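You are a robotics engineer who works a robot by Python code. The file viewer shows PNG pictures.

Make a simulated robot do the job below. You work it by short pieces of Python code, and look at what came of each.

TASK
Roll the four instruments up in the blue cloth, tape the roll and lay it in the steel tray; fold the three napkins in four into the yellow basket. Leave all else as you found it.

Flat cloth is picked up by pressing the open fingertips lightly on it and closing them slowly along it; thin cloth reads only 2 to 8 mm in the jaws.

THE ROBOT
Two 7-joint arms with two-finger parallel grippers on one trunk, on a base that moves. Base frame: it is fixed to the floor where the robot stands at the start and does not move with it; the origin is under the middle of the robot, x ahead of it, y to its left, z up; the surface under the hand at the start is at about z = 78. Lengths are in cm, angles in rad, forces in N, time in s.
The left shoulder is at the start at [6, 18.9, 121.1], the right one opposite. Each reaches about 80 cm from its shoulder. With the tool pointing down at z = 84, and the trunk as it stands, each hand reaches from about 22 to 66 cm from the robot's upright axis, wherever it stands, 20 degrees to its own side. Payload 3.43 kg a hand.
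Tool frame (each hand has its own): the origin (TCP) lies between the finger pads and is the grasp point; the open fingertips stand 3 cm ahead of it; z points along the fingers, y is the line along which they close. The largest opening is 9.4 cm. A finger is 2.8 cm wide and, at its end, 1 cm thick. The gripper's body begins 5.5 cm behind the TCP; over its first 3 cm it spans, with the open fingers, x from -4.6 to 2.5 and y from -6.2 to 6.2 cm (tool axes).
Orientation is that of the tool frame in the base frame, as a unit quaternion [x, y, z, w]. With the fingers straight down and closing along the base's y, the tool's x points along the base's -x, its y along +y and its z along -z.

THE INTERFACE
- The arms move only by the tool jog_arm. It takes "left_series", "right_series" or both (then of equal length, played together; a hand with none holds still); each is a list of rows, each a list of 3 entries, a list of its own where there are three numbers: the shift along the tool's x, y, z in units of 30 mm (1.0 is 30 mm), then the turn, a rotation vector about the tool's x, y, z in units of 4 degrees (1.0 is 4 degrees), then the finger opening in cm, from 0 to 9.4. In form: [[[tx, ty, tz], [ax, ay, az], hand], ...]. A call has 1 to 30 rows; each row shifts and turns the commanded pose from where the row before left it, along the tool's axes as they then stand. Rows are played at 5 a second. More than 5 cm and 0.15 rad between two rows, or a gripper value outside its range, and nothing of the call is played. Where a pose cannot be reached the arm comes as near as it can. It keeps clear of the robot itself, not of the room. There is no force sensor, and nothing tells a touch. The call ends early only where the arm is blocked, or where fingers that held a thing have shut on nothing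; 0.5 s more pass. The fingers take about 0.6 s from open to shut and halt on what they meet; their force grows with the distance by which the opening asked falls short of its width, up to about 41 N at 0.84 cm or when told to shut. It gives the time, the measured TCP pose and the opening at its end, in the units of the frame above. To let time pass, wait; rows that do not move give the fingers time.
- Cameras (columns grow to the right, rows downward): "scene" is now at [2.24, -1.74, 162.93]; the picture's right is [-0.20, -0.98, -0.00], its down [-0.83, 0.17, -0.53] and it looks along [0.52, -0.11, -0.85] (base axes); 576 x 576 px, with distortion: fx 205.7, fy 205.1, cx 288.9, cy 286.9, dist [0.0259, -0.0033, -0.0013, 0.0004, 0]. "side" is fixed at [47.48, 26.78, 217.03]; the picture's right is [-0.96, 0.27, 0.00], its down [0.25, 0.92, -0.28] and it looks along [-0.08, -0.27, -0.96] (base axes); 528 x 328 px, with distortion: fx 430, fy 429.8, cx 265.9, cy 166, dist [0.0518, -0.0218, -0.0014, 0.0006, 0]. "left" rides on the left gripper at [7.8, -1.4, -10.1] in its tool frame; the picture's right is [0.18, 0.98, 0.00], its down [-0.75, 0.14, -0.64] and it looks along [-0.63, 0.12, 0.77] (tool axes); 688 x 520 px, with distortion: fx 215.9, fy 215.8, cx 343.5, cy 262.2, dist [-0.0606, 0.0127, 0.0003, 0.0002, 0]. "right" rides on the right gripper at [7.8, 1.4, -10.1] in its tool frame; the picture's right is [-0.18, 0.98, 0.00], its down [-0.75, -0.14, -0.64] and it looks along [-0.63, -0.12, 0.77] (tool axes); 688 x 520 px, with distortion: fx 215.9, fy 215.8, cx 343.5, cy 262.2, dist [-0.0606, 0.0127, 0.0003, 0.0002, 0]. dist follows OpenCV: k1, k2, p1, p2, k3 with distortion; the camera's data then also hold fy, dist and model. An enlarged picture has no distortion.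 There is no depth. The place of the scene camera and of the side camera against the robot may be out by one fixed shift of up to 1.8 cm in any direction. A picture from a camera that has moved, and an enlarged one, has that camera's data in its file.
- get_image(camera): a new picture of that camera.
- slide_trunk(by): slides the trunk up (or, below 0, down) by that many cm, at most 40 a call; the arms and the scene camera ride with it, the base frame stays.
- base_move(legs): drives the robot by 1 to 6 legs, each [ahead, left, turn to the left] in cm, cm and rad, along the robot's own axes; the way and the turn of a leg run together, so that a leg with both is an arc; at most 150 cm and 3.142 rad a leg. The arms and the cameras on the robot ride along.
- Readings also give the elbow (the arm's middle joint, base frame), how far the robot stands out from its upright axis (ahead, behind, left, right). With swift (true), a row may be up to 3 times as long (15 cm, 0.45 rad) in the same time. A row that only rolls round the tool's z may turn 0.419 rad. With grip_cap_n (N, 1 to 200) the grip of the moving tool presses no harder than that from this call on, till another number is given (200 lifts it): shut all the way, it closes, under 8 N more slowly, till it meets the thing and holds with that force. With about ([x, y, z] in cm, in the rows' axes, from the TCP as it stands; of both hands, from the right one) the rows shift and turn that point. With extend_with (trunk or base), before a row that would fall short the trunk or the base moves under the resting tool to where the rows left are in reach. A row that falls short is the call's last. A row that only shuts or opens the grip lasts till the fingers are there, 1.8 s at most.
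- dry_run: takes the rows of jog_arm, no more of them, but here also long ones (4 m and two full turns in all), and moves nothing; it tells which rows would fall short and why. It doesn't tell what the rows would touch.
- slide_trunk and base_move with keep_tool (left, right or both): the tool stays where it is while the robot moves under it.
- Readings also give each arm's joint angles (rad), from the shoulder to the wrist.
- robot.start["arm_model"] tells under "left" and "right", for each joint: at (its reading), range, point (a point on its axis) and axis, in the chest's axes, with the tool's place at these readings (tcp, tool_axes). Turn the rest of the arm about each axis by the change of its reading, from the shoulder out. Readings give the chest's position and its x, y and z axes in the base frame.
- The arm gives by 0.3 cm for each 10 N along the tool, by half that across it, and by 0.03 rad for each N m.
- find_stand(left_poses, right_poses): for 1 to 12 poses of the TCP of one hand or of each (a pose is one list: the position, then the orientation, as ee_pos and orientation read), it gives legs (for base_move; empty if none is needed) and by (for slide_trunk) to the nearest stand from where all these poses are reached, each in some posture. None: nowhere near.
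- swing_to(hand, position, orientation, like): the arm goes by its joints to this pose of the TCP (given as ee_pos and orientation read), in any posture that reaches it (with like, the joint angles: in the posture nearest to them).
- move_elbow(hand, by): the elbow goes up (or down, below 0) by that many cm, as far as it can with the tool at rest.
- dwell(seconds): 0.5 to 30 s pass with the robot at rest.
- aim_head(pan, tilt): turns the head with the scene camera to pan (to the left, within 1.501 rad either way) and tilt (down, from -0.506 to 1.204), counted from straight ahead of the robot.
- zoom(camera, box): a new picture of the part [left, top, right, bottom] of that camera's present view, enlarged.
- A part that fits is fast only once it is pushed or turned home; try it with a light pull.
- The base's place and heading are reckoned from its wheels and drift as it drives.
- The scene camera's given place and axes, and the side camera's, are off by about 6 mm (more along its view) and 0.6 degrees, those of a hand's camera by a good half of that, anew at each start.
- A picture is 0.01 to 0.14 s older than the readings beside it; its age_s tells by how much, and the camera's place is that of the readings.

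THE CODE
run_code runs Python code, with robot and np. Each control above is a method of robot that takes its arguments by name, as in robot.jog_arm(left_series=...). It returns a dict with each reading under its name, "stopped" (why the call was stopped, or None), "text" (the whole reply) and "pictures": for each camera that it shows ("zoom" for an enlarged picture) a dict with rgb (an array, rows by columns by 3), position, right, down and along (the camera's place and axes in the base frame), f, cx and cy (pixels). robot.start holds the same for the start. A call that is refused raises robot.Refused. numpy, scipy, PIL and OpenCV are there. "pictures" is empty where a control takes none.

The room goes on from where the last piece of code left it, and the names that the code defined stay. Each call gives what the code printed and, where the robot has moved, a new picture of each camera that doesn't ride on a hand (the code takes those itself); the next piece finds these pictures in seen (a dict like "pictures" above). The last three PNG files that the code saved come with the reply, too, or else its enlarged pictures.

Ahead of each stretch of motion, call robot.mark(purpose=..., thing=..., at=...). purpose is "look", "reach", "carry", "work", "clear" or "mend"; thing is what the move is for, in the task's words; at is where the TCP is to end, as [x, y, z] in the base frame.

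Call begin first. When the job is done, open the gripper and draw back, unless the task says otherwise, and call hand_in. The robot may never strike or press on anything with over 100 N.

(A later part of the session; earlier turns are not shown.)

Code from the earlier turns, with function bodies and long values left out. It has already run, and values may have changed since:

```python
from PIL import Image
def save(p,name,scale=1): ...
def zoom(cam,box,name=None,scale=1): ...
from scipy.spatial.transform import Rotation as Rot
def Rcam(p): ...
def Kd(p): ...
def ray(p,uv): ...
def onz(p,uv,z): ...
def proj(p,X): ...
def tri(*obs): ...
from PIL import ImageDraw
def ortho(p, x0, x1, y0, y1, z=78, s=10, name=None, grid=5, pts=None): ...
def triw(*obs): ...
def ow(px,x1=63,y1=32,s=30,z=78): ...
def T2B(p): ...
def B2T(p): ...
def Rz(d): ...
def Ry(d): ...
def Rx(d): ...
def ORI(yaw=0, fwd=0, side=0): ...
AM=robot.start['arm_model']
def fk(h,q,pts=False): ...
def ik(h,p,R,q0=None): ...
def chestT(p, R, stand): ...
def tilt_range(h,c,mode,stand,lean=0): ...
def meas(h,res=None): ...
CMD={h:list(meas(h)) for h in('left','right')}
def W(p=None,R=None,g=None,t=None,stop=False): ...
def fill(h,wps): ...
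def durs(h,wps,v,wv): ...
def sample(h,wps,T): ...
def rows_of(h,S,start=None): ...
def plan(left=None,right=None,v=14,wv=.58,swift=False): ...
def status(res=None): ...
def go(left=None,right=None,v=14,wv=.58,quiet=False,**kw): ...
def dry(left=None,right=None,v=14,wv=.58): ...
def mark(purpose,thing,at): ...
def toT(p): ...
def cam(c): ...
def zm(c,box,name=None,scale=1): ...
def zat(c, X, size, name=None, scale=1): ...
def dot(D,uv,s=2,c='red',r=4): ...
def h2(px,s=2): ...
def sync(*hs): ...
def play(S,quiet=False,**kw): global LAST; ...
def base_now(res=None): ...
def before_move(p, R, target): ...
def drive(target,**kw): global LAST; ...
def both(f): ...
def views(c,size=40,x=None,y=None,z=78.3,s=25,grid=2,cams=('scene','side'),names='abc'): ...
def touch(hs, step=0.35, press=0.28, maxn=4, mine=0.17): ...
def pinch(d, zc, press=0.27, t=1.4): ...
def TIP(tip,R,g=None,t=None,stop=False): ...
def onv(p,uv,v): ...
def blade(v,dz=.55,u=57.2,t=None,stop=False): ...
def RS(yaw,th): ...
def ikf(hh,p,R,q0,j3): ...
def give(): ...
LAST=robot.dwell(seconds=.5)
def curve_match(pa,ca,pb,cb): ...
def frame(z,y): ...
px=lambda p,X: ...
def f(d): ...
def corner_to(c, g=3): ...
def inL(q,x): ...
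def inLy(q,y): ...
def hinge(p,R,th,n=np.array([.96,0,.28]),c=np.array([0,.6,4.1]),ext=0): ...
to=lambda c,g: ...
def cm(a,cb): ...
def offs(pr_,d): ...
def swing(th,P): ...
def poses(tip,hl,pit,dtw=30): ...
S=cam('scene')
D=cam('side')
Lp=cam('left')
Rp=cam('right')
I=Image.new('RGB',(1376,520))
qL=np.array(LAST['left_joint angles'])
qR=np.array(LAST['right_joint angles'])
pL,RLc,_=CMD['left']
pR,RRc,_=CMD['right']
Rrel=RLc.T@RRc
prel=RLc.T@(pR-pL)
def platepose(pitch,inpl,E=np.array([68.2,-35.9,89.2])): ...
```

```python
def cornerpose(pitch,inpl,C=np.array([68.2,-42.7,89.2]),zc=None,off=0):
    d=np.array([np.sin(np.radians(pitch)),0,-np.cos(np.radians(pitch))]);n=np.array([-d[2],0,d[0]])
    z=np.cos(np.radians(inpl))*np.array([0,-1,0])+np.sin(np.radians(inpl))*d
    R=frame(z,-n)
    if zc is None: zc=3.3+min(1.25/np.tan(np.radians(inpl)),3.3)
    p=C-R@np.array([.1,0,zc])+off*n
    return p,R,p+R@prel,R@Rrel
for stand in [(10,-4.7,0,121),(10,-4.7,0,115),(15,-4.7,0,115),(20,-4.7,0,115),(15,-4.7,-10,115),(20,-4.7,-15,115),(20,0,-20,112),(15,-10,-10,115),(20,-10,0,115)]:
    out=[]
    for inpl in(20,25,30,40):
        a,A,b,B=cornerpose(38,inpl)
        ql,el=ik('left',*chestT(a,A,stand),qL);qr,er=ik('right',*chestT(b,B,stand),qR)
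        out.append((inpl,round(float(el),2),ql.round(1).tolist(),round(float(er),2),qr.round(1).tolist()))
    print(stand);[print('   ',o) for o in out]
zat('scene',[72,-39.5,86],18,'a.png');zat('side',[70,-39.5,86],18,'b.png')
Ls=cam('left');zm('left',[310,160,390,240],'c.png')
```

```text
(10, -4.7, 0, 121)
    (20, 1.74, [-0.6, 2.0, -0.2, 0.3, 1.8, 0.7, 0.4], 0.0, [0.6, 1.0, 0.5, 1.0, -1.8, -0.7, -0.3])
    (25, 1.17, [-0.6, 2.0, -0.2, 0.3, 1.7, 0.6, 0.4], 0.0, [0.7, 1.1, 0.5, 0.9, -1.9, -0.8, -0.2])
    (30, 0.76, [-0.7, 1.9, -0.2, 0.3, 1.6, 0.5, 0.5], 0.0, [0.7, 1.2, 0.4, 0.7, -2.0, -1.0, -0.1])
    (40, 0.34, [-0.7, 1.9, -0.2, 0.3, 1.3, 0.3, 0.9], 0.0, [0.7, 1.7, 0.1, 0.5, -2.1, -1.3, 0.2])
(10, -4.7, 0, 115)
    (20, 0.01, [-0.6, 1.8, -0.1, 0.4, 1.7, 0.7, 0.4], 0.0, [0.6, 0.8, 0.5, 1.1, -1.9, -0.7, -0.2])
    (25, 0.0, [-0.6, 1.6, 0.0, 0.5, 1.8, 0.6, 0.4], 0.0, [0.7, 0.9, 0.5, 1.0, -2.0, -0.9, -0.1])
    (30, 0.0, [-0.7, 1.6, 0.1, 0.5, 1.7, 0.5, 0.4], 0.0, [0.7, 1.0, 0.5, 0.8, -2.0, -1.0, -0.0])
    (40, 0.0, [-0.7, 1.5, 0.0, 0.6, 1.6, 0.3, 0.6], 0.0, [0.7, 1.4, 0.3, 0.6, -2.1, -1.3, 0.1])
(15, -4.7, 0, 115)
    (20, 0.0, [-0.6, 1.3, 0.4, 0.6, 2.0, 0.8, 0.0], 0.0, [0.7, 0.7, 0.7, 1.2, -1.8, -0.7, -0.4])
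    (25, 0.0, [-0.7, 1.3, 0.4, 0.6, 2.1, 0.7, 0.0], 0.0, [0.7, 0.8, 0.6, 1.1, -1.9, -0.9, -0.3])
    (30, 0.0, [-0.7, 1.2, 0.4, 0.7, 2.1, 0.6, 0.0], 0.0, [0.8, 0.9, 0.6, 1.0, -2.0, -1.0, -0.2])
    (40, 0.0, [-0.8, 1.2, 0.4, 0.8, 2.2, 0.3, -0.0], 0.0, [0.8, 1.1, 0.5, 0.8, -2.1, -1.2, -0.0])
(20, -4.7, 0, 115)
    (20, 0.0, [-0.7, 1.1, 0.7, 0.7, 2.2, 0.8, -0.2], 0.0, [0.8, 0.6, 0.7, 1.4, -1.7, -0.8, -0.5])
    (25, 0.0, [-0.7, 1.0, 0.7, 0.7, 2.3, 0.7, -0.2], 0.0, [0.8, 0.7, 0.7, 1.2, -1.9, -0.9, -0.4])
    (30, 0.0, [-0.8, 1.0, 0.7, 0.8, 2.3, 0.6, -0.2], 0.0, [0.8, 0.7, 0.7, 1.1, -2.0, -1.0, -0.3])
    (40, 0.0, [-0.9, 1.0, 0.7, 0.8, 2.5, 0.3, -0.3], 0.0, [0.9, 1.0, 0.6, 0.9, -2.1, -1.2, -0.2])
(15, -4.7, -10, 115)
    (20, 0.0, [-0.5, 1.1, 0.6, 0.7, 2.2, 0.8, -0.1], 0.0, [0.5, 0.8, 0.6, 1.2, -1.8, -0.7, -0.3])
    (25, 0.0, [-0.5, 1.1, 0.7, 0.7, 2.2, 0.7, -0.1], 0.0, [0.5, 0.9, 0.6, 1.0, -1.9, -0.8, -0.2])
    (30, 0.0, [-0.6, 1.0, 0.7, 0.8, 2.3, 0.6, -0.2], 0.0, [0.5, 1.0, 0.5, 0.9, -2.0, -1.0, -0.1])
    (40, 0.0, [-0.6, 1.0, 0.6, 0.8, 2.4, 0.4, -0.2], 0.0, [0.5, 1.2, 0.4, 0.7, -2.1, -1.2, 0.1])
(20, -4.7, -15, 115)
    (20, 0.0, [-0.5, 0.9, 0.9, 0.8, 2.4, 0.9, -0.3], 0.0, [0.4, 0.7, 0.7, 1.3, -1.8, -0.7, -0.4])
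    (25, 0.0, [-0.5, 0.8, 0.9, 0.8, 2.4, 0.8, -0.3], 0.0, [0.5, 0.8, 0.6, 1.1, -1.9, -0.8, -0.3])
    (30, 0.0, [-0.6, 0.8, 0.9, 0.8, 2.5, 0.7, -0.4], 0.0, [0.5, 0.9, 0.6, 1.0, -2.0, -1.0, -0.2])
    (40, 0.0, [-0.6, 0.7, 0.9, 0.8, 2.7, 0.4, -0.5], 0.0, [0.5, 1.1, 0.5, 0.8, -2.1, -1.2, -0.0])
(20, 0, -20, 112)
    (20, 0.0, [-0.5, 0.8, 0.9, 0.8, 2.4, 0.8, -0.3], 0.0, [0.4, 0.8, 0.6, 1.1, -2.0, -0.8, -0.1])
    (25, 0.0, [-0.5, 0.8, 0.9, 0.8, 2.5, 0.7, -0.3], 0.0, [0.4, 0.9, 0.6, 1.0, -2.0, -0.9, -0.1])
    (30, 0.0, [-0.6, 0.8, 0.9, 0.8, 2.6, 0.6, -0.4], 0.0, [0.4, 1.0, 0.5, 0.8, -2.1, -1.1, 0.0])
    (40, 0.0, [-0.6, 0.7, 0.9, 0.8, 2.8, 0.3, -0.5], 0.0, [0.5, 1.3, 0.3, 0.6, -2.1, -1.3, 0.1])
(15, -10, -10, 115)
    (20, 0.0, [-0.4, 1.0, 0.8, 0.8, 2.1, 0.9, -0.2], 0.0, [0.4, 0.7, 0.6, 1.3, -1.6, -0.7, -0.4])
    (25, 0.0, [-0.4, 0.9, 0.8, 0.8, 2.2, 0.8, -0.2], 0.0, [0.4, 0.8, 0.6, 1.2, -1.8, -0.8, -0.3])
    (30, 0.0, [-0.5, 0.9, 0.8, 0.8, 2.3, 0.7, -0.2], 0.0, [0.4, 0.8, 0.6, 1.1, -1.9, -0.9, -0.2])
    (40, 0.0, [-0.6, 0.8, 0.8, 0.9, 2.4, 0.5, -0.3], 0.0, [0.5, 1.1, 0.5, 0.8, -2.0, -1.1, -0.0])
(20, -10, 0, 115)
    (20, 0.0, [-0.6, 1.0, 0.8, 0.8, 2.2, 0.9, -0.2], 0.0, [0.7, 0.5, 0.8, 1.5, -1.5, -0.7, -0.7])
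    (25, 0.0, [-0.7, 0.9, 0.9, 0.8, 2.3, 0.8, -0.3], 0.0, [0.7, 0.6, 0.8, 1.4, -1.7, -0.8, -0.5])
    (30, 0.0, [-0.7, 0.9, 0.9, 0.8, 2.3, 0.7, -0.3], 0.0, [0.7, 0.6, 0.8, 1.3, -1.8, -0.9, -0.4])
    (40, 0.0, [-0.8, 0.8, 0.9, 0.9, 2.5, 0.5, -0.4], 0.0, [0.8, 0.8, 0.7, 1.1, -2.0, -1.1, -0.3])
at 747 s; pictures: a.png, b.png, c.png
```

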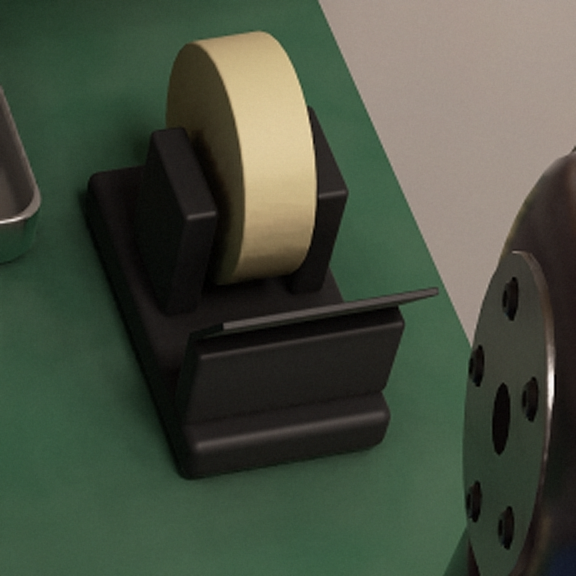

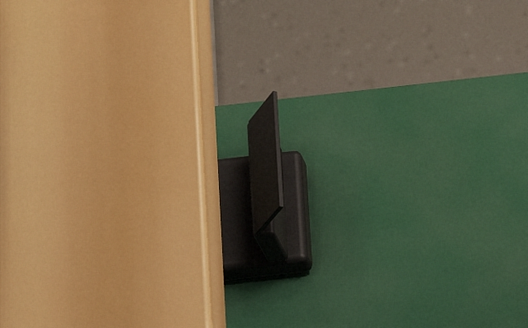

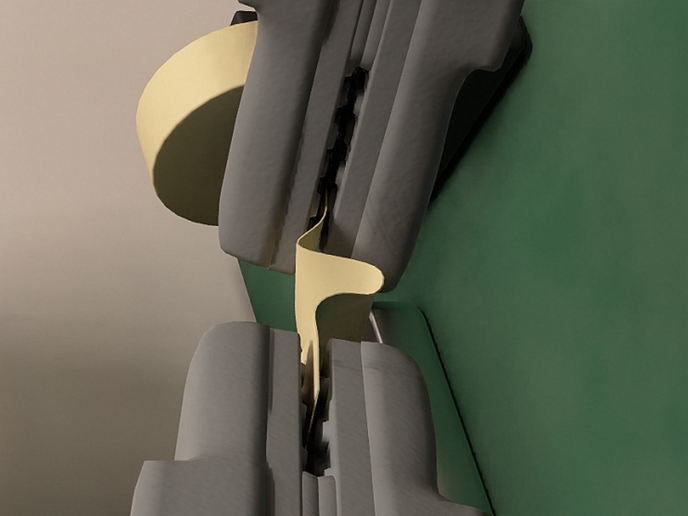

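```python
res=[]
for su in(10,15,20):
  for sv in(-5,0,5,10):
    for hd_ in(0,-15,-30):
      for cz in(105,112):
        stand=(su,sv,hd_,cz)
        for inpl in(0,8):
            a,A,b,B=platepose(36,inpl)
            ql,el=ik('left',*chestT(a,A,stand),np.array([-.3,1.,.8,.6,2.1,.8,-.1]))
            if el>.1: continue
            qr,er=ik('right',*chestT(b,B,stand),np.array([.4,.7,.8,1.2,-.8,-.4,-1.1]))
            if er<.1: res.append((stand,inpl,ql.round(2).tolist(),qr.round(1).tolist()))
for r_ in res: print(r_)
print(LAST['text'])
```

```text
((10, 5, -15, 105), 8, [-0.38, 1.53, 0.13, 0.38, 1.83, 0.88, 0.42], [0.3, 0.9, 0.2, 1.1, -2.2, -0.6, 0.3])
((10, 5, -30, 105), 8, [-0.11, 1.06, 0.87, 0.24, 1.92, 0.92, 0.27], [0.0, 1.1, 0.1, 0.8, -2.4, -0.8, 0.6])
((10, 5, -30, 112), 8, [-0.11, 1.37, 0.72, 0.07, 1.92, 0.92, 0.26], [0.0, 1.3, 0.1, 0.7, -2.3, -0.7, 0.5])
((10, 10, -30, 105), 8, [-0.19, 1.29, 0.41, 0.45, 1.97, 0.86, 0.25], [0.1, 1.5, -0.2, 0.4, -2.5, -1.0, 0.7])
((15, 0, 0, 105), 8, [-0.6, 1.31, 0.53, 0.24, 1.83, 0.92, 0.39], [0.6, 0.5, 0.4, 1.6, -1.8, -0.5, -0.2])
((15, 0, 0, 112), 8, [-0.6, 1.7, 0.18, 0.19, 1.83, 0.92, 0.39], [0.6, 0.6, 0.5, 1.5, -1.6, -0.5, -0.5])
((15, 0, -15, 105), 8, [-0.36, 0.97, 1.1, 0.07, 1.89, 0.92, 0.3], [0.3, 0.6, 0.3, 1.5, -1.9, -0.5, -0.0])
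((15, 5, -15, 105), 8, [-0.44, 1.15, 0.57, 0.51, 2.02, 0.9, 0.17], [0.4, 0.7, 0.3, 1.3, -2.1, -0.6, 0.1])
((15, 5, -15, 112), 8, [-0.44, 1.44, 0.41, 0.4, 2.04, 0.91, 0.14], [0.4, 0.9, 0.3, 1.3, -1.9, -0.5, -0.1])
((15, 5, -30, 105), 8, [-0.17, 0.83, 1.13, 0.32, 2.05, 0.92, 0.12], [0.1, 0.9, 0.2, 1.1, -2.3, -0.6, 0.3])
((15, 5, -30, 112), 8, [-0.17, 1.13, 1.07, 0.07, 2.05, 0.92, 0.12], [0.1, 1.0, 0.2, 1.0, -2.1, -0.6, 0.2])
((15, 10, -15, 105), 8, [-0.5, 1.44, 0.24, 0.4, 1.95, 0.79, 0.32], [0.5, 0.8, 0.3, 1.1, -2.2, -0.7, 0.2])
((15, 10, -30, 105), 8, [-0.25, 1.04, 0.7, 0.55, 2.13, 0.88, 0.06], [0.1, 1.0, 0.2, 0.9, -2.4, -0.8, 0.4])
((15, 10, -30, 112), 8, [-0.25, 1.31, 0.59, 0.44, 2.16, 0.9, 0.02], [0.1, 1.2, 0.2, 0.8, -2.3, -0.7, 0.3])
((20, 0, 0, 105), 8, [-0.66, 1.01, 0.89, 0.31, 1.97, 0.92, 0.21], [0.7, 0.4, 0.4, 1.7, -1.7, -0.6, -0.4])
((20, 0, 0, 112), 8, [-0.66, 1.31, 0.79, 0.11, 1.97, 0.92, 0.21], [0.7, 0.5, 0.6, 1.6, -1.5, -0.5, -0.7])
((20, 0, -15, 105), 8, [-0.42, 0.74, 1.34, 0.18, 2.02, 0.92, 0.15], [0.4, 0.5, 0.4, 1.6, -1.8, -0.5, -0.2])
((20, 5, 0, 105), 8, [-0.73, 1.24, 0.48, 0.47, 2.01, 0.86, 0.21], [0.8, 0.5, 0.4, 1.6, -1.9, -0.6, -0.3])
((20, 5, 0, 112), 8, [-0.73, 1.56, 0.27, 0.37, 2.02, 0.86, 0.19], [0.8, 0.6, 0.5, 1.5, -1.7, -0.6, -0.5])
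((20, 5, -15, 105), 8, [-0.5, 0.93, 0.81, 0.62, 2.16, 0.92, 0.0], [0.4, 0.6, 0.4, 1.5, -2.0, -0.6, -0.1])
((20, 5, -15, 112), 8, [-0.5, 1.18, 0.81, 0.37, 2.16, 0.92, 0.0], [0.4, 0.7, 0.4, 1.4, -1.8, -0.6, -0.4])
((20, 5, -30, 105), 8, [-0.25, 0.63, 1.32, 0.41, 2.18, 0.92, -0.01], [0.1, 0.7, 0.3, 1.3, -2.1, -0.6, 0.1])
((20, 5, -30, 112), 8, [-0.25, 0.94, 1.33, 0.1, 2.18, 0.92, -0.01], [0.1, 0.9, 0.3, 1.3, -1.9, -0.6, -0.1])
((20, 10, 0, 105), 8, [-0.8, 1.69, -0.08, 0.35, 1.86, 0.72, 0.47], [0.9, 0.6, 0.4, 1.4, -2.1, -0.7, -0.2])
((20, 10, -15, 105), 0, [-0.54, 1.33, 0.56, 0.26, 2.08, 0.92, 0.2], [0.5, 0.6, 0.3, 1.5, -2.0, -0.5, -0.1])
((20, 10, -15, 105), 8, [-0.57, 1.14, 0.6, 0.49, 2.14, 0.81, 0.1], [0.5, 0.7, 0.3, 1.3, -2.1, -0.7, -0.0])
((20, 10, -15, 112), 0, [-0.54, 1.74, 0.17, 0.23, 2.08, 0.92, 0.2], [0.5, 0.7, 0.4, 1.4, -1.7, -0.5, -0.4])
((20, 10, -15, 112), 8, [-0.57, 1.43, 0.44, 0.38, 2.16, 0.82, 0.07], [0.5, 0.8, 0.4, 1.3, -1.9, -0.6, -0.2])
((20, 10, -30, 105), 8, [-0.32, 0.85, 0.89, 0.65, 2.28, 0.9, -0.09], [0.2, 0.8, 0.3, 1.1, -2.2, -0.7, 0.2])
((20, 10, -30, 112), 8, [-0.32, 1.1, 0.86, 0.47, 2.3, 0.92, -0.12], [0.2, 1.0, 0.3, 1.1, -2.1, -0.6, 0.0])
t: 746.8
left_ee_pos: [50.59, -18.6, 100.22]
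left_orientation: [-0.147, 0.826, -0.536, 0.094]
left_grip_width: 0.13
left_joint angles: [-0.328, 0.106, 1.464, 1.255, 2.246, 0.937, -1.3]
left_elbow: [33.59, 4.28, 133.29]
right_ee_pos: [50.1, -26.18, 97.59]
right_orientation: [-0.454, 0.515, -0.279, 0.671]
right_grip_width: 0.13
right_joint angles: [0.26, 0.672, 1.333, 1.393, -0.749, -1.819, -1.29]
right_elbow: [33.9, -34.1, 123.52]
right joints allow a turn about the tool's z of: [4.363, -1.745]
trunk travel left (down, up): [-78.1, 20.9]
robot x, y, heading: [9.28, -6.06, -0.132]
stands out: [46.0, 25.0, 27.0, 30.0]
chest position: [9.52, -5.87, 120.89]
chest axes: [[0.991, -0.1338, -0.0013], [0.1338, 0.991, 0.0005], [0.0013, -0.0007, 1.0]]
head pan, tilt: [-0.204, 1.012]
at 747 s; pictures: none, as the robot has not moved
```

```python
from scipy.spatial.transform import Slerp
PI_=36;d_=np.array([np.sin(np.radians(PI_)),0,-np.cos(np.radians(PI_))]);n_=np.array([-d_[2],0,d_[0]])
Cc=np.array([68.2,-42.7,89.0])
def lp(inpl,C,xc,zc,off):
    z=np.cos(np.radians(inpl))*np.array([0,-1,0])+np.sin(np.radians(inpl))*d_
    R=frame(z,-n_);return C-R@np.array([xc,0,zc])+off*n_,R
def rigid(keys,N=6,stretch=0):
    # keys: left poses; the right keeps its pose relative to the left
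    p0,R0=CMD['left'][0],CMD['left'][1];pr=R0.T@(CMD['right'][0]-p0);Rr=R0.T@CMD['right'][1]
    out=[]
    for p1,R1 in keys:
        sl=Slerp([0,1],Rot.from_matrix([R0,R1]))
        for s in np.linspace(0,1,N+1)[1:]: out.append((p0+(p1-p0)*s,sl(s).as_matrix()))
        p0,R0=p1,R1
    n=len(out)
    return out,[(p+R@(pr+np.array([0,0,stretch])*(i+1)/n),R@Rr) for i,(p,R) in enumerate(out)]
pre,Rpre=lp(40,Cc,.15,5.1,.8);pre=pre+Rpre[:,0]*3.5
print(pre,Rpre.round(2))
a,b=rigid([(pre-[6,0,0],Rpre)],8)
ql,qr=qL,qR
for (p,R),(p2,R2) in zip(a,b):
    ql,e1=ik('left',*chestT(p,R,(10,-4.7,0,121)),ql);qr,e2=ik('right',*chestT(p2,R2,(10,-4.7,0,121)),qr)
    print(p.round(1),ql.round(2),round(e1,2),qr.round(2),round(e2,2))
r_=dry(left=[W(p,R) for p,R in a],right=[W(p,R) for p,R in b])
```

```text
[ 65.41192285 -40.94651183  94.19850027] [[-0.45 -0.81  0.38]
 [-0.64  0.   -0.77]
 [ 0.62 -0.59 -0.52]]
[ 53.6 -15.3  99.5] [-0.42  0.22  1.41  1.16  2.33  0.87 -1.19] 0.0 [ 0.42  0.66  1.26  1.38 -0.93 -1.63 -1.23] 0.0
[ 54.4 -18.9  98.7] [-0.52  0.33  1.34  1.08  2.41  0.8  -1.08] 0.0 [ 0.55  0.66  1.18  1.36 -1.1  -1.48 -1.14] 0.0
[ 55.2 -22.6  98. ] [-0.59  0.44  1.25  1.    2.46  0.72 -0.96] 0.0 [ 0.65  0.69  1.08  1.32 -1.26 -1.34 -1.  ] 0.0
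[ 56.1 -26.3  97.2] [-0.66  0.57  1.14  0.91  2.49  0.64 -0.83] 0.0 [ 0.71  0.74  0.97  1.25 -1.42 -1.24 -0.85] 0.0
[ 56.9 -29.9  96.5] [-0.71  0.72  1.02  0.83  2.49  0.56 -0.68] 0.0 [ 0.76  0.82  0.85  1.17 -1.59 -1.18 -0.67] 0.0
[ 57.7 -33.6  95.7] [-0.76  0.88  0.85  0.76  2.46  0.47 -0.51] 0.0 [ 0.79  0.93  0.72  1.06 -1.77 -1.15 -0.47] 0.0
[ 58.6 -37.3  95. ] [-0.8   1.07  0.64  0.7   2.38  0.38 -0.3 ] 0.0 [ 0.81  1.06  0.57  0.93 -1.95 -1.16 -0.26] 0.0
[ 59.4 -40.9  94.2] [-0.83  1.32  0.31  0.68  2.2   0.29  0.02] 0.0 [ 0.83  1.25  0.38  0.75 -2.13 -1.24 -0.04] 0.0
16 rows; every row is in reach
at 747 s; pictures: scene, side
```

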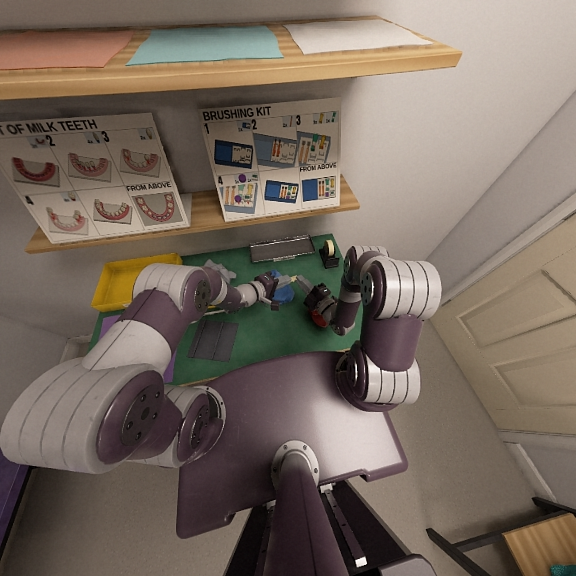

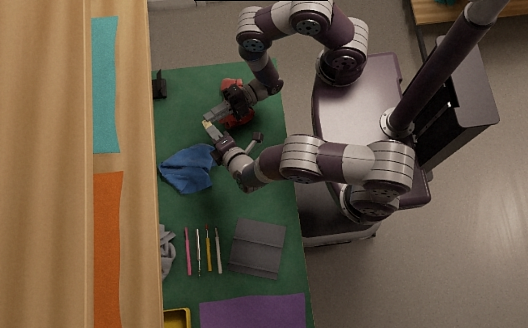

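```python
wall=[onz(D,h2(q),0) for q in[(330,16),(380,10)]]+[onz(S,h2(q),0) for q in[(865,640),(1000,890),(1030,1000)]]
print(np.round(wall))
if max(w[1] for w in wall)<-90:
    mark('carry','tape',pre)
    drive((16,-4.7,0.0))
    a,b=rigid([(pre,Rpre)],8)
    r_=dry(left=[W(p,R) for p,R in a],right=[W(p,R) for p,R in b],v=10)
    if 'every row' in r_['text']:
        go(left=[W(p,R) for p,R in a],right=[W(p,R) for p,R in b],v=10)
        zs=zat('scene',[68,-42,90.5],14,'a.png',2);zd=zat('side',[68,-42,90.5],16,'b.png',2);zl=zm('left',[290,140,410,260],'c.png',2)
```

```text
[[  81. -134.    0.]
 [  66. -134.   -0.]
 [  56. -137.    0.]
 [ -27. -131.    0.]
 [ -50. -121.    0.]]
base now [16.24 -4.41 -0.  ] None
l p [ 58.98 -11.69 100.13] err [0. 0. 0.] aerr 0.000 g 0.13 q [-0.33  0.11  1.46  1.25  2.24  0.94 -1.3 ] elb [ 39.   9. 133.]
r p [ 59.54 -19.27  97.55] err [0. 0. 0.] aerr 0.000 g 0.13 q [ 0.26  0.67  1.33  1.4  -0.75 -1.82 -1.29] elb [ 44. -29. 124.]
t 748.2 stopped None base [15.48, -6.6, -0.138] chest [15.81, -6.76, 120.91]
16 rows; every row is in reach
l p [ 65.3  -40.93  94.24] err [-0.12  0.01  0.04] aerr 0.008 g 0.13 q [-0.84  1.26  0.39  0.66  2.23  0.29 -0.02] elb [ 43.  -8. 121.]
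r p [ 67.02 -48.73  92.66] err [-0.24 -0.16  0.17] aerr 0.006 g 0.13 q [ 0.84  1.22  0.4   0.77 -2.13 -1.24 -0.05] elb [ 43. -46. 122.]
t 752.1 stopped None base [15.47, -6.59, -0.138] chest [15.6, -6.95, 120.91]
at 752 s; pictures: scene, side, a.png, b.png, c.png
```

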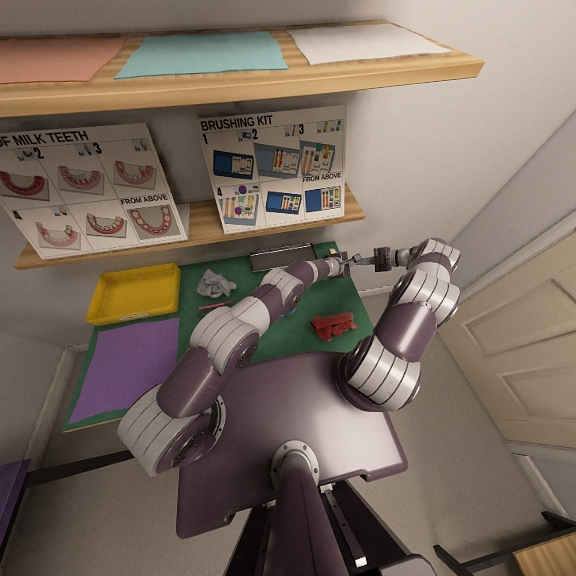

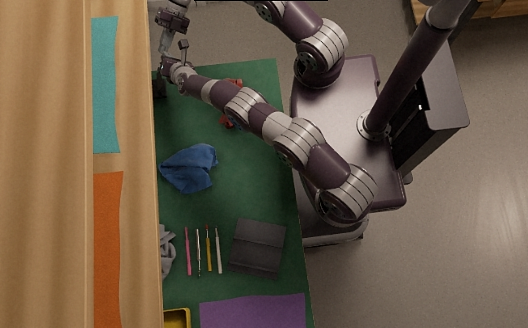

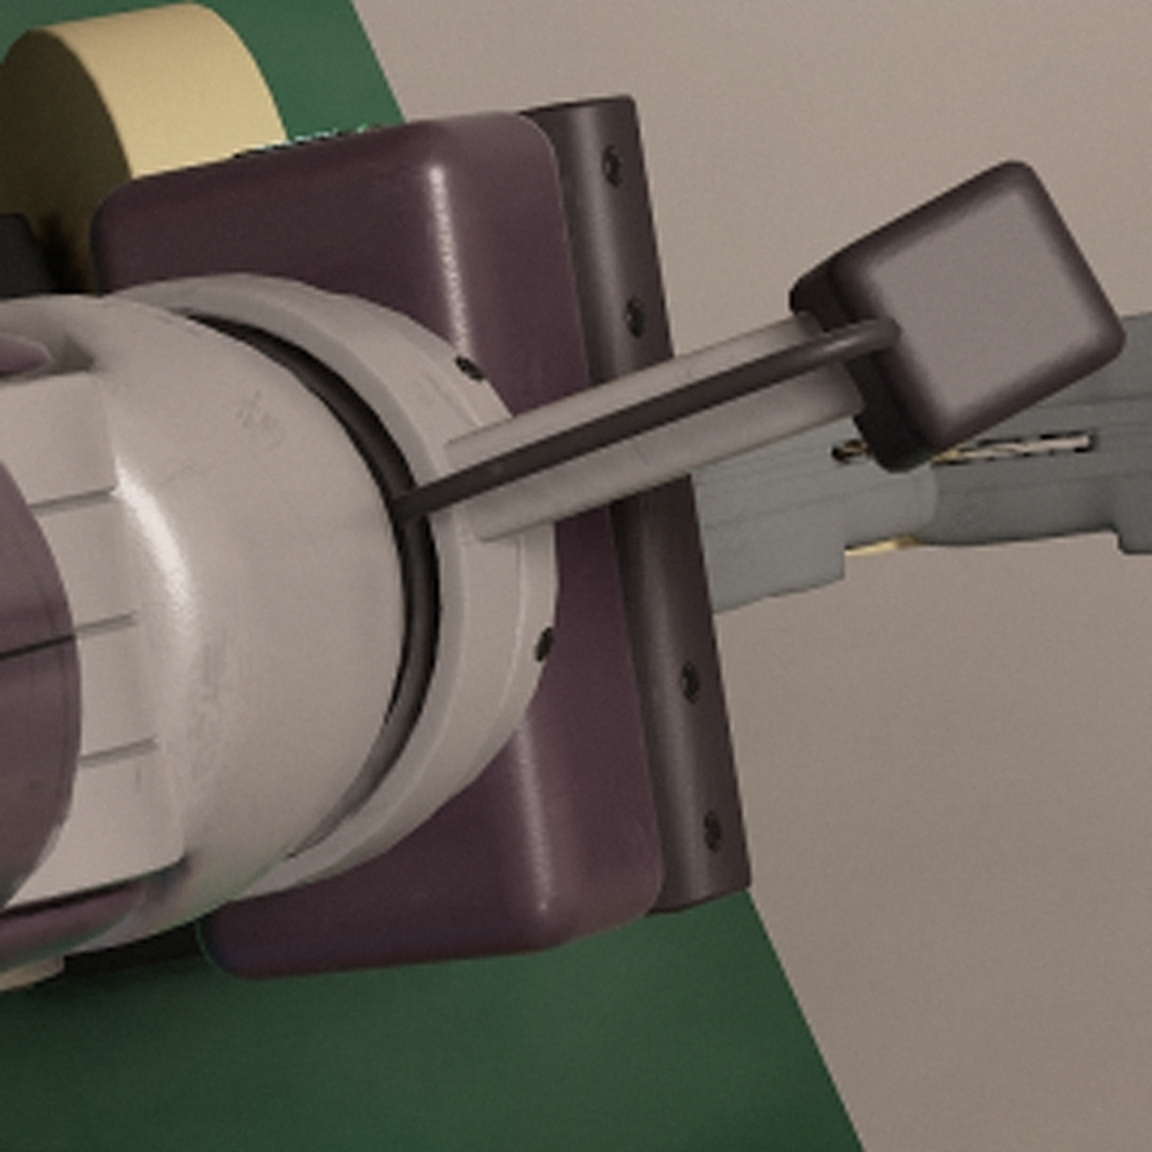

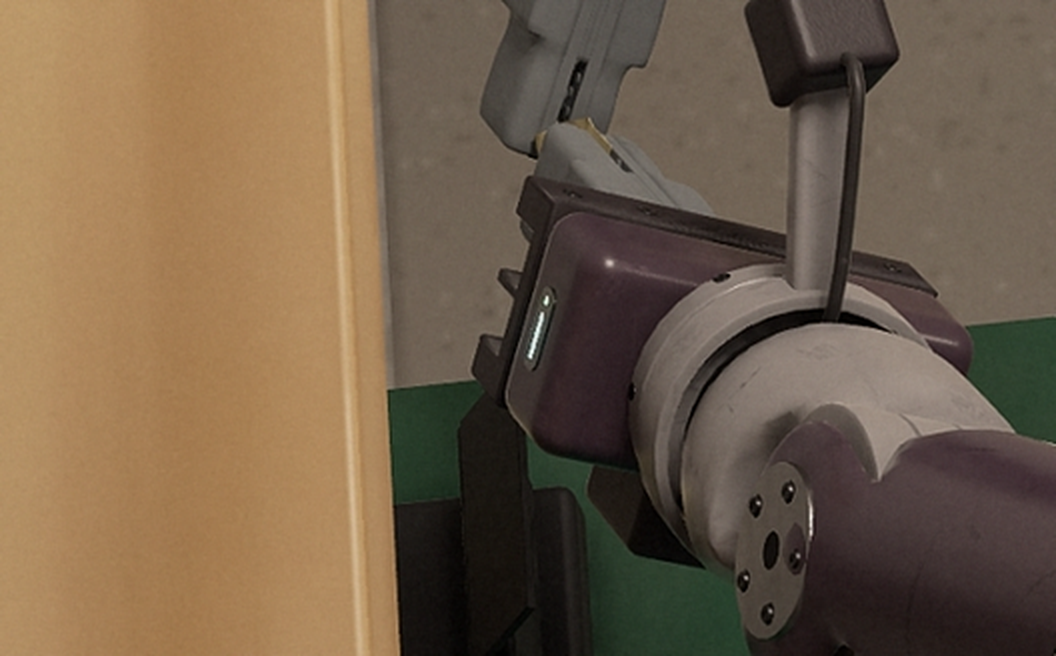

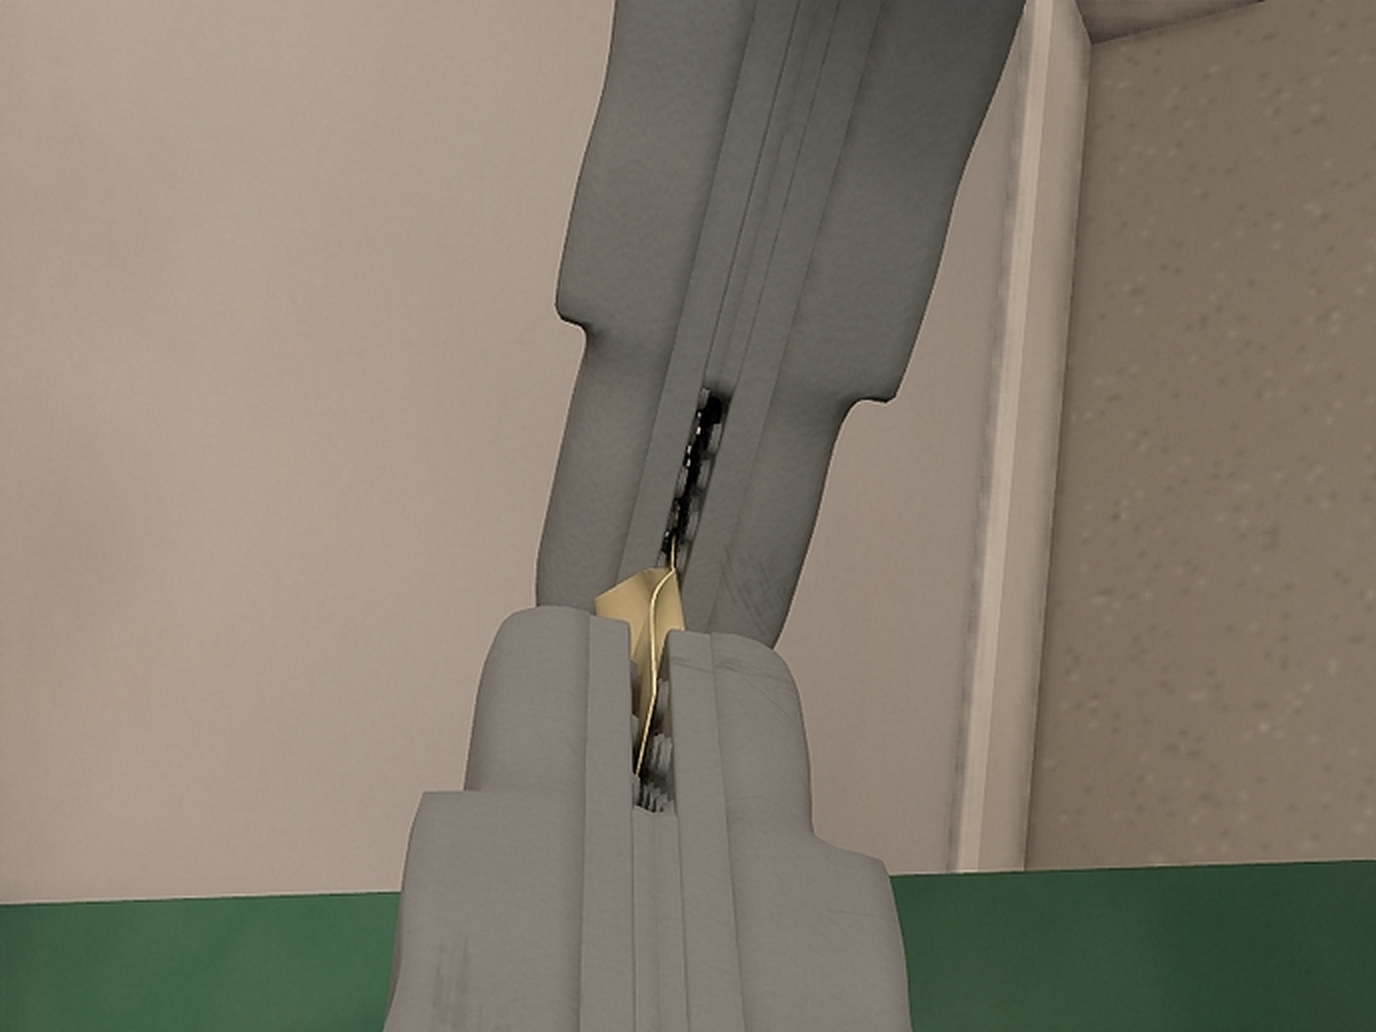

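```python
Rp=cam('right');Image.fromarray(Rp['rgb']).resize((1376,1040),Image.LANCZOS).save('a.png')
zr=zm('right',[280,150,400,270],'b.png',2)
print(px(Rp,Cc),px(Rp,Cc+[0,6.8,0]),px(zr,Cc),px(zr,Cc+[0,6.8,0]))
pl,Rl,_=meas('left');pr,Rr,_=meas('right');print(Rl.T@(pr-pl),(Rl.T@Rr).round(2))
zl2=zm('left',[320,185,375,250],'c.png',2)
```

```text
[734.47135575 451.64904343] [745.92606671 487.45061161] [917.41135055 656.84824581] [965.54647111 808.24165205]
[ 3.29094895 -0.50895131  7.4282046 ] [[-0.   -0.05 -1.  ]
 [ 0.03  1.   -0.05]
 [ 1.   -0.03 -0.  ]]
at 752 s; pictures: a.png, b.png, c.png
```

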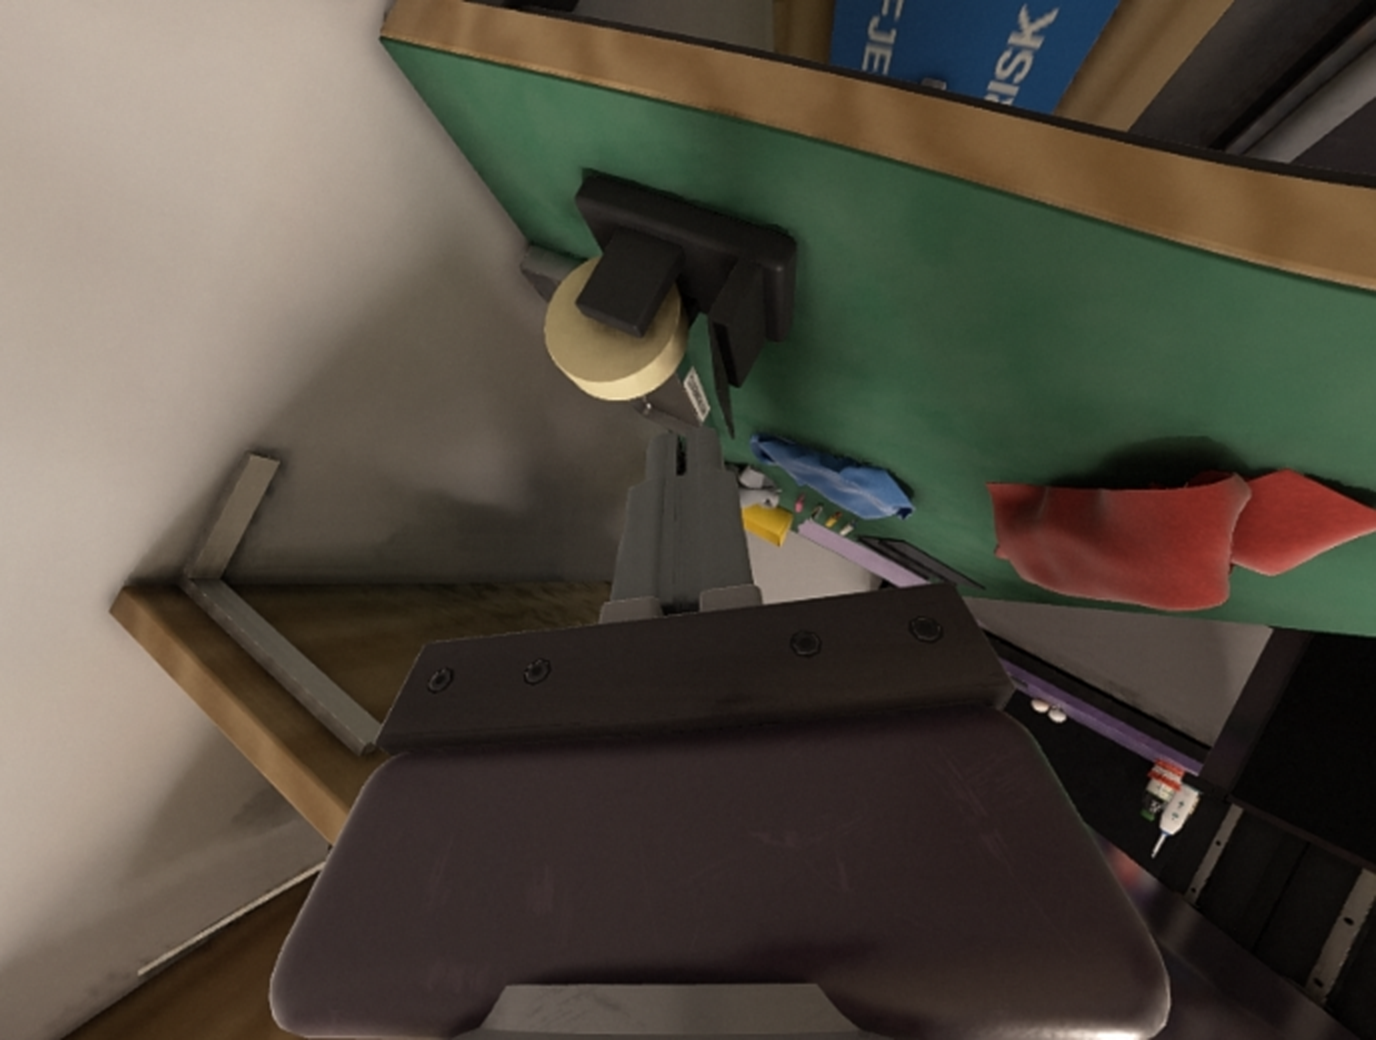

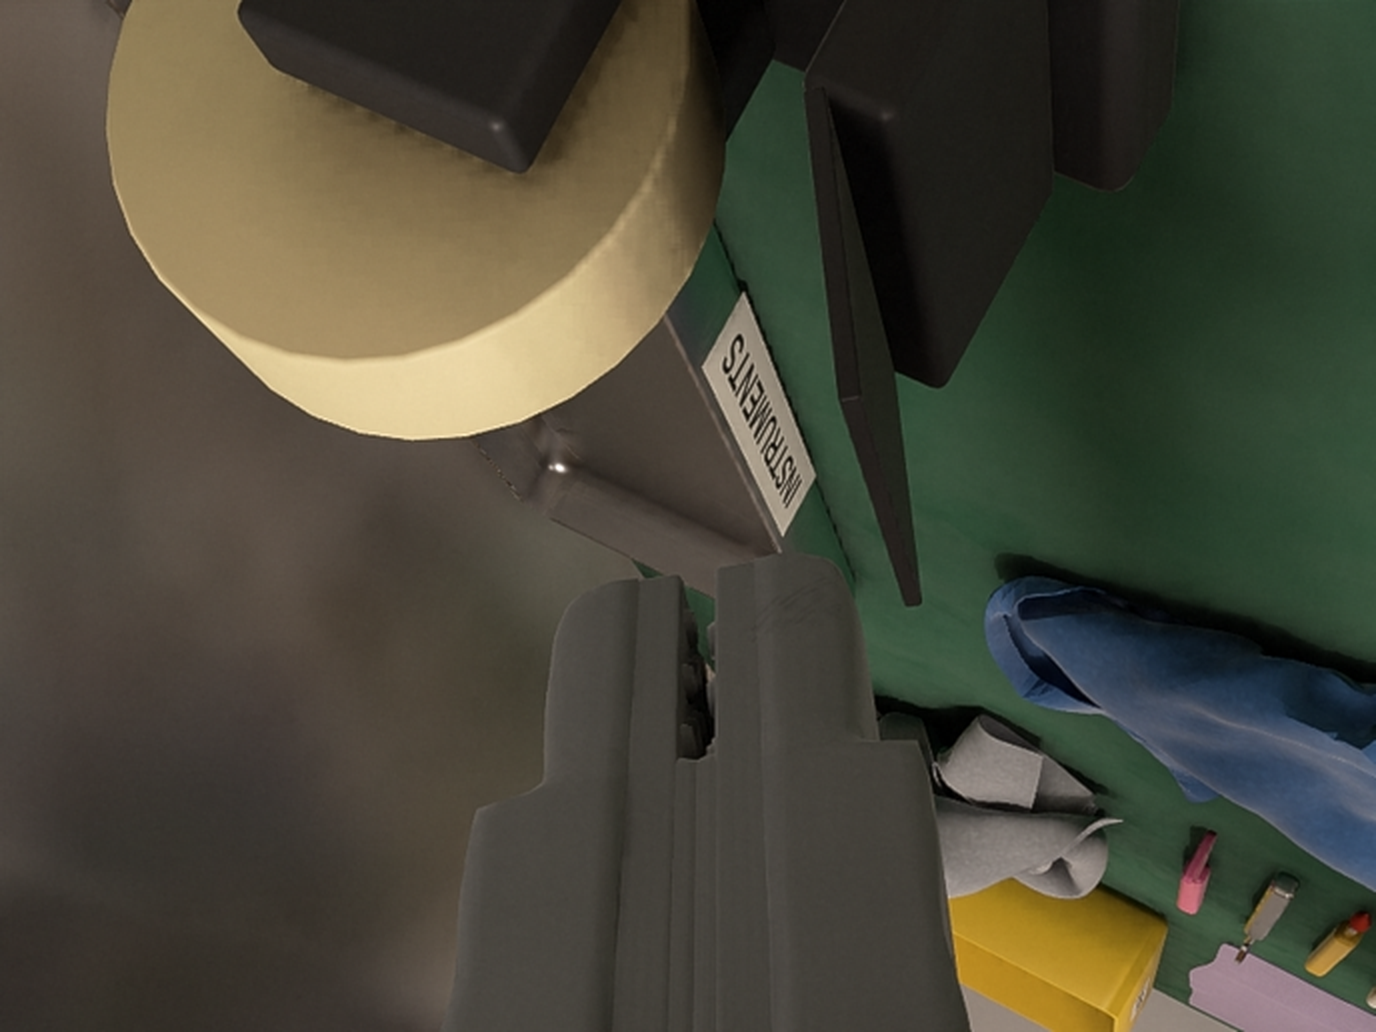

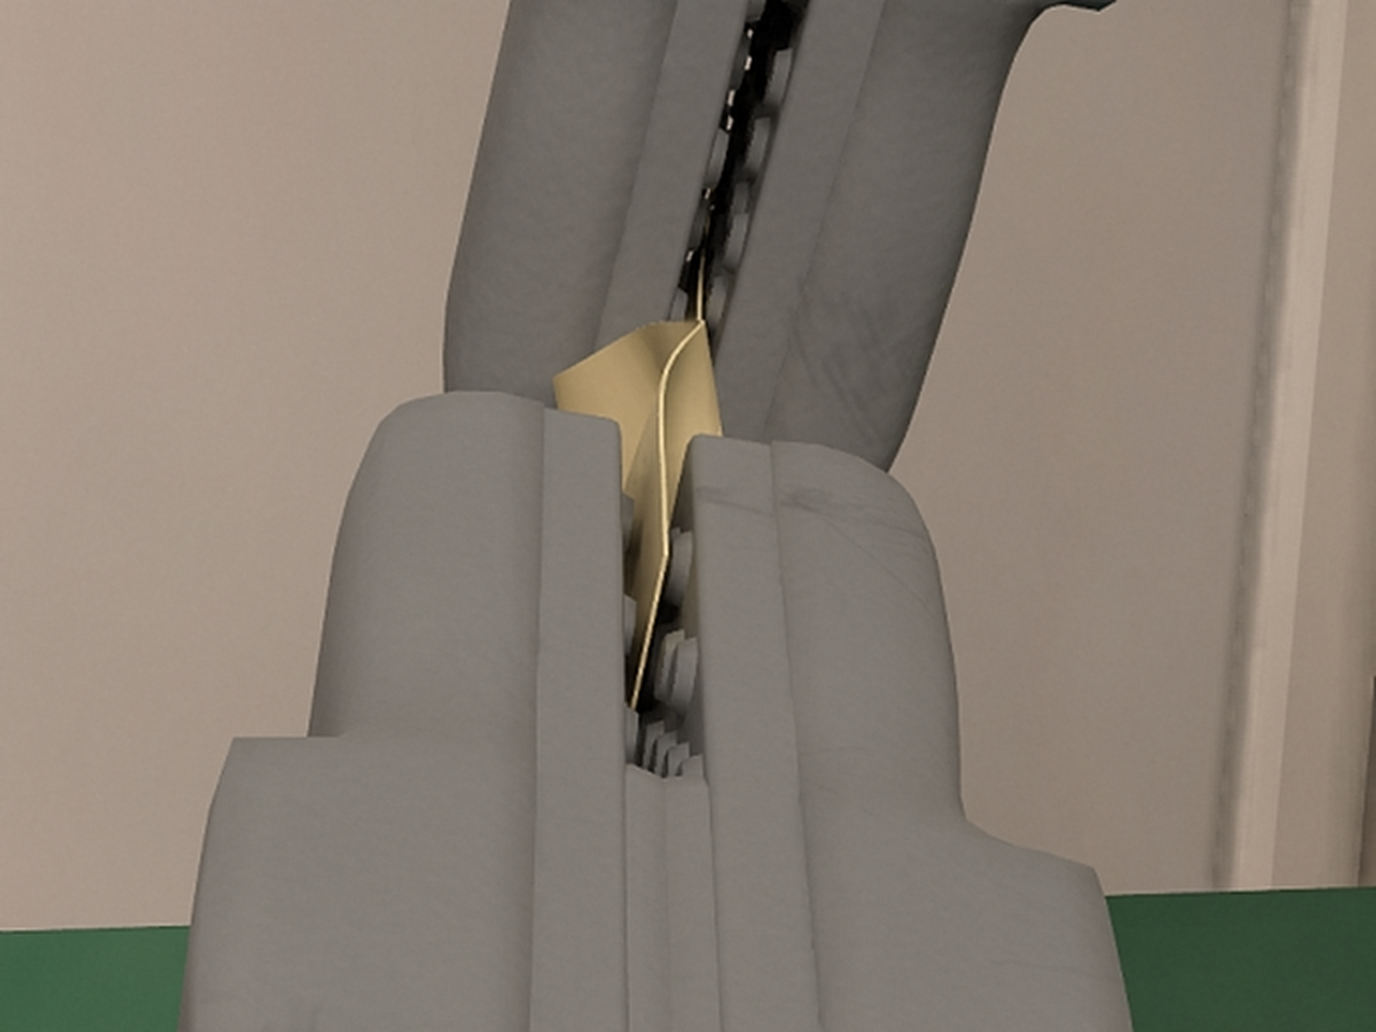

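```python
A1=tri((zr,h2((841,402))),(z2,h2((531,215))));A2=tri((zr,h2((905,604))),(z2,h2((546,470))));print(A1,A2)
print(tri((zr,h2((841,402))),(z1,h2((798,530)))),tri((zr,h2((905,604))),(z1,h2((338,605)))))
print('bottom',tri((zr,h2((806,85))),(z2,h2((473,290)))))
r1=ray(zr,h2((841,402)))[0];r2=ray(zr,h2((905,604)))[0];o=zr['position']
for wd in(6.4,6.8,7.2):
    s=np.linalg.lstsq(np.c_[-r1,r2],np.array([0,wd,0]),rcond=None)[0];X=o+s[0]*r1;print(wd,X.round(2),(o+s[1]*r2).round(2),'in right tool',(Rr.T@(X-pr)).round(2))
# calibration of the right camera on its own fingertips
for x in(1.1,1.4):
    print(x,px(zr,pr+Rr@[x,-.18,3]),px(zr,pr+Rr@[x,.18,3]))
print('left tips in left cam',[px(zl2,pl+Rl@[x,0,3]) for x in(1.1,1.4)])
print(o,pr)
```

```text
(array([ 69.47, -43.51,  87.03]), array([0.57, 0.57])) (array([ 69.63, -36.65,  86.82]), array([0.61, 0.61]))
(array([ 70.01, -43.54,  87.16]), array([0.02, 0.02])) (array([ 70.2 , -36.64,  86.93]), array([0.05, 0.05]))
bottom (array([ 71.62, -43.39,  84.03]), array([0.57, 0.57]))
6.4 [ 70.34 -42.68  86.87] [ 70.34 -36.28  86.86] in right tool [-0.27  1.24  8.92]
6.8 [ 70.76 -41.53  86.46] [ 70.75 -34.73  86.45] in right tool [-0.78  1.22 10.11]
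7.2 [ 71.18 -40.38  86.05] [ 71.17 -33.18  86.05] in right tool [-1.28  1.21 11.29]
1.1 [675.62397028 571.70987543] [720.32875137 564.1335719 ]
1.4 [667.96082324 537.5111415 ] [713.23970948 529.72909575]
left tips in left cam [array([683.83128587, 490.68451624]), array([697.6415769 , 427.60253368])]
[ 63.65240985 -61.03053597  93.39      ] [ 67.02382237 -48.73041899  92.66      ]
at 752 s; pictures: none, as the robot has not moved
```

```python
print('base corners',onz(Rp,h2((585,172)),78.7),onz(Rp,h2((795,237)),78.7))
zd=zat('side',[68.5,-45,89.5],14,'a.png',2)
def overlay(p,name,segs,out=None):
    I=Image.open(name).convert('RGB');Dr=ImageDraw.Draw(I)
    for (a,b,c) in segs: Dr.line([tuple(px(p,a)),tuple(px(p,b))],fill=c,width=1)
    I.save(out or name)
def fingerbox(p,R,g=0,c=(0,255,0),w=1.4):
    s=[]
    for sg in(1,-1):
        y0,y1=sg*(g/2+.18),sg*(g/2+1.0)
        P=[p+R@[x,y,3] for x,y in[(w,y0),(w,y1),(-w,y1),(-w,y0)]]
        s+=[(P[i],P[(i+1)%4],c) for i in range(4)]+[(q,q-1.5*R[:,2],c) for q in P]
    return s
overlay(zd,'a.png',fingerbox(pr,Rr)+fingerbox(pl,Rl,c=(255,0,0)),'b.png')
print(px(zd,A1[0]),px(zd,onz(z2,h2((531,215)),87.0)))
```

```text
base corners [ 83.16214683 -43.14832622  78.7       ] [ 70.63183071 -43.13331809  78.7       ]
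[512.02983188 456.80207055] [538.88188531 463.186141  ]
at 752 s; pictures: a.png, b.png
```

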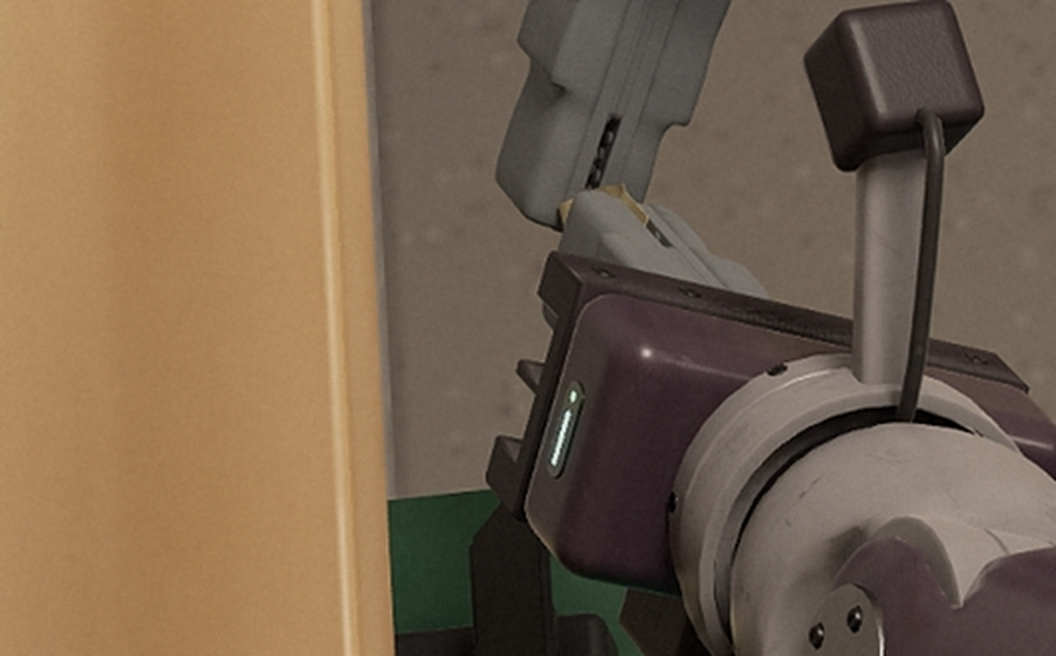

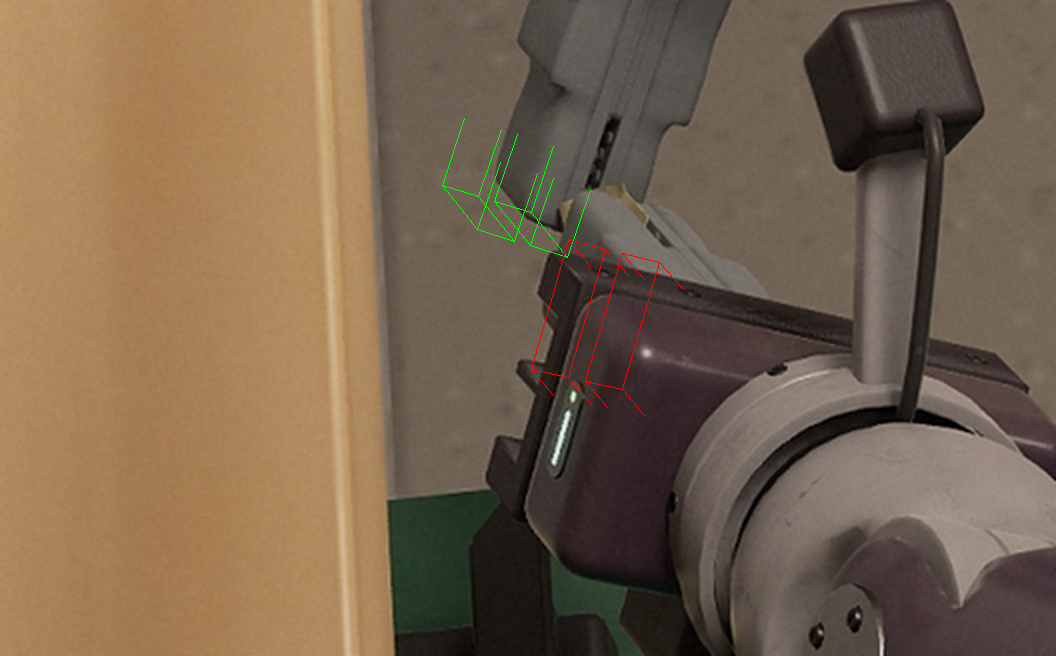

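```python
for oR_ in[(3,4),(8,27),(11,38)]:
    X,e=tri((zr,h2(np.array((841,402))-oR_)),(zd,h2((487,470))));print(oR_,X,e,'right tool',(Rr.T@(X-pr)).round(2))
    X2,e=tri((zr,h2(np.array((806,85))-oR_)),(zd,h2(px(zd,onz(z2,h2((473,290)),84))-[52,-7])));print('   bottom',X2,e,np.degrees(np.arctan2((X2-X)[0],-(X2-X)[2])))
    # plate's normal from the right camera: rays to three corners, top edge along v
# left fingertip relative to the right tool, from the side picture
print(px(zd,pl+Rl@[1.3,0,3]),px(zd,pr+Rr@[-1.3,0,3]))
```

```text
(3, 4) [ 70.09 -43.28  87.04] [0.08 0.08] right tool [0.   1.3  8.31]
   bottom [ 72.29 -43.17  83.98] [0.08 0.08] 35.71440696472447
(8, 27) [ 70.17 -43.4   86.87] [0.13 0.13] right tool [0.22 1.33 8.37]
   bottom [ 72.37 -43.29  83.82] [0.13 0.13] 35.80334410837103
(11, 38) [ 70.21 -43.46  86.8 ] [0.16 0.16] right tool [0.31 1.33 8.39]
   bottom [ 72.41 -43.34  83.75] [0.15 0.15] 35.80334410837116
[612.58145903 256.42306314] [521.33451866 241.89958765]
at 752 s; pictures: none, as the robot has not moved
```

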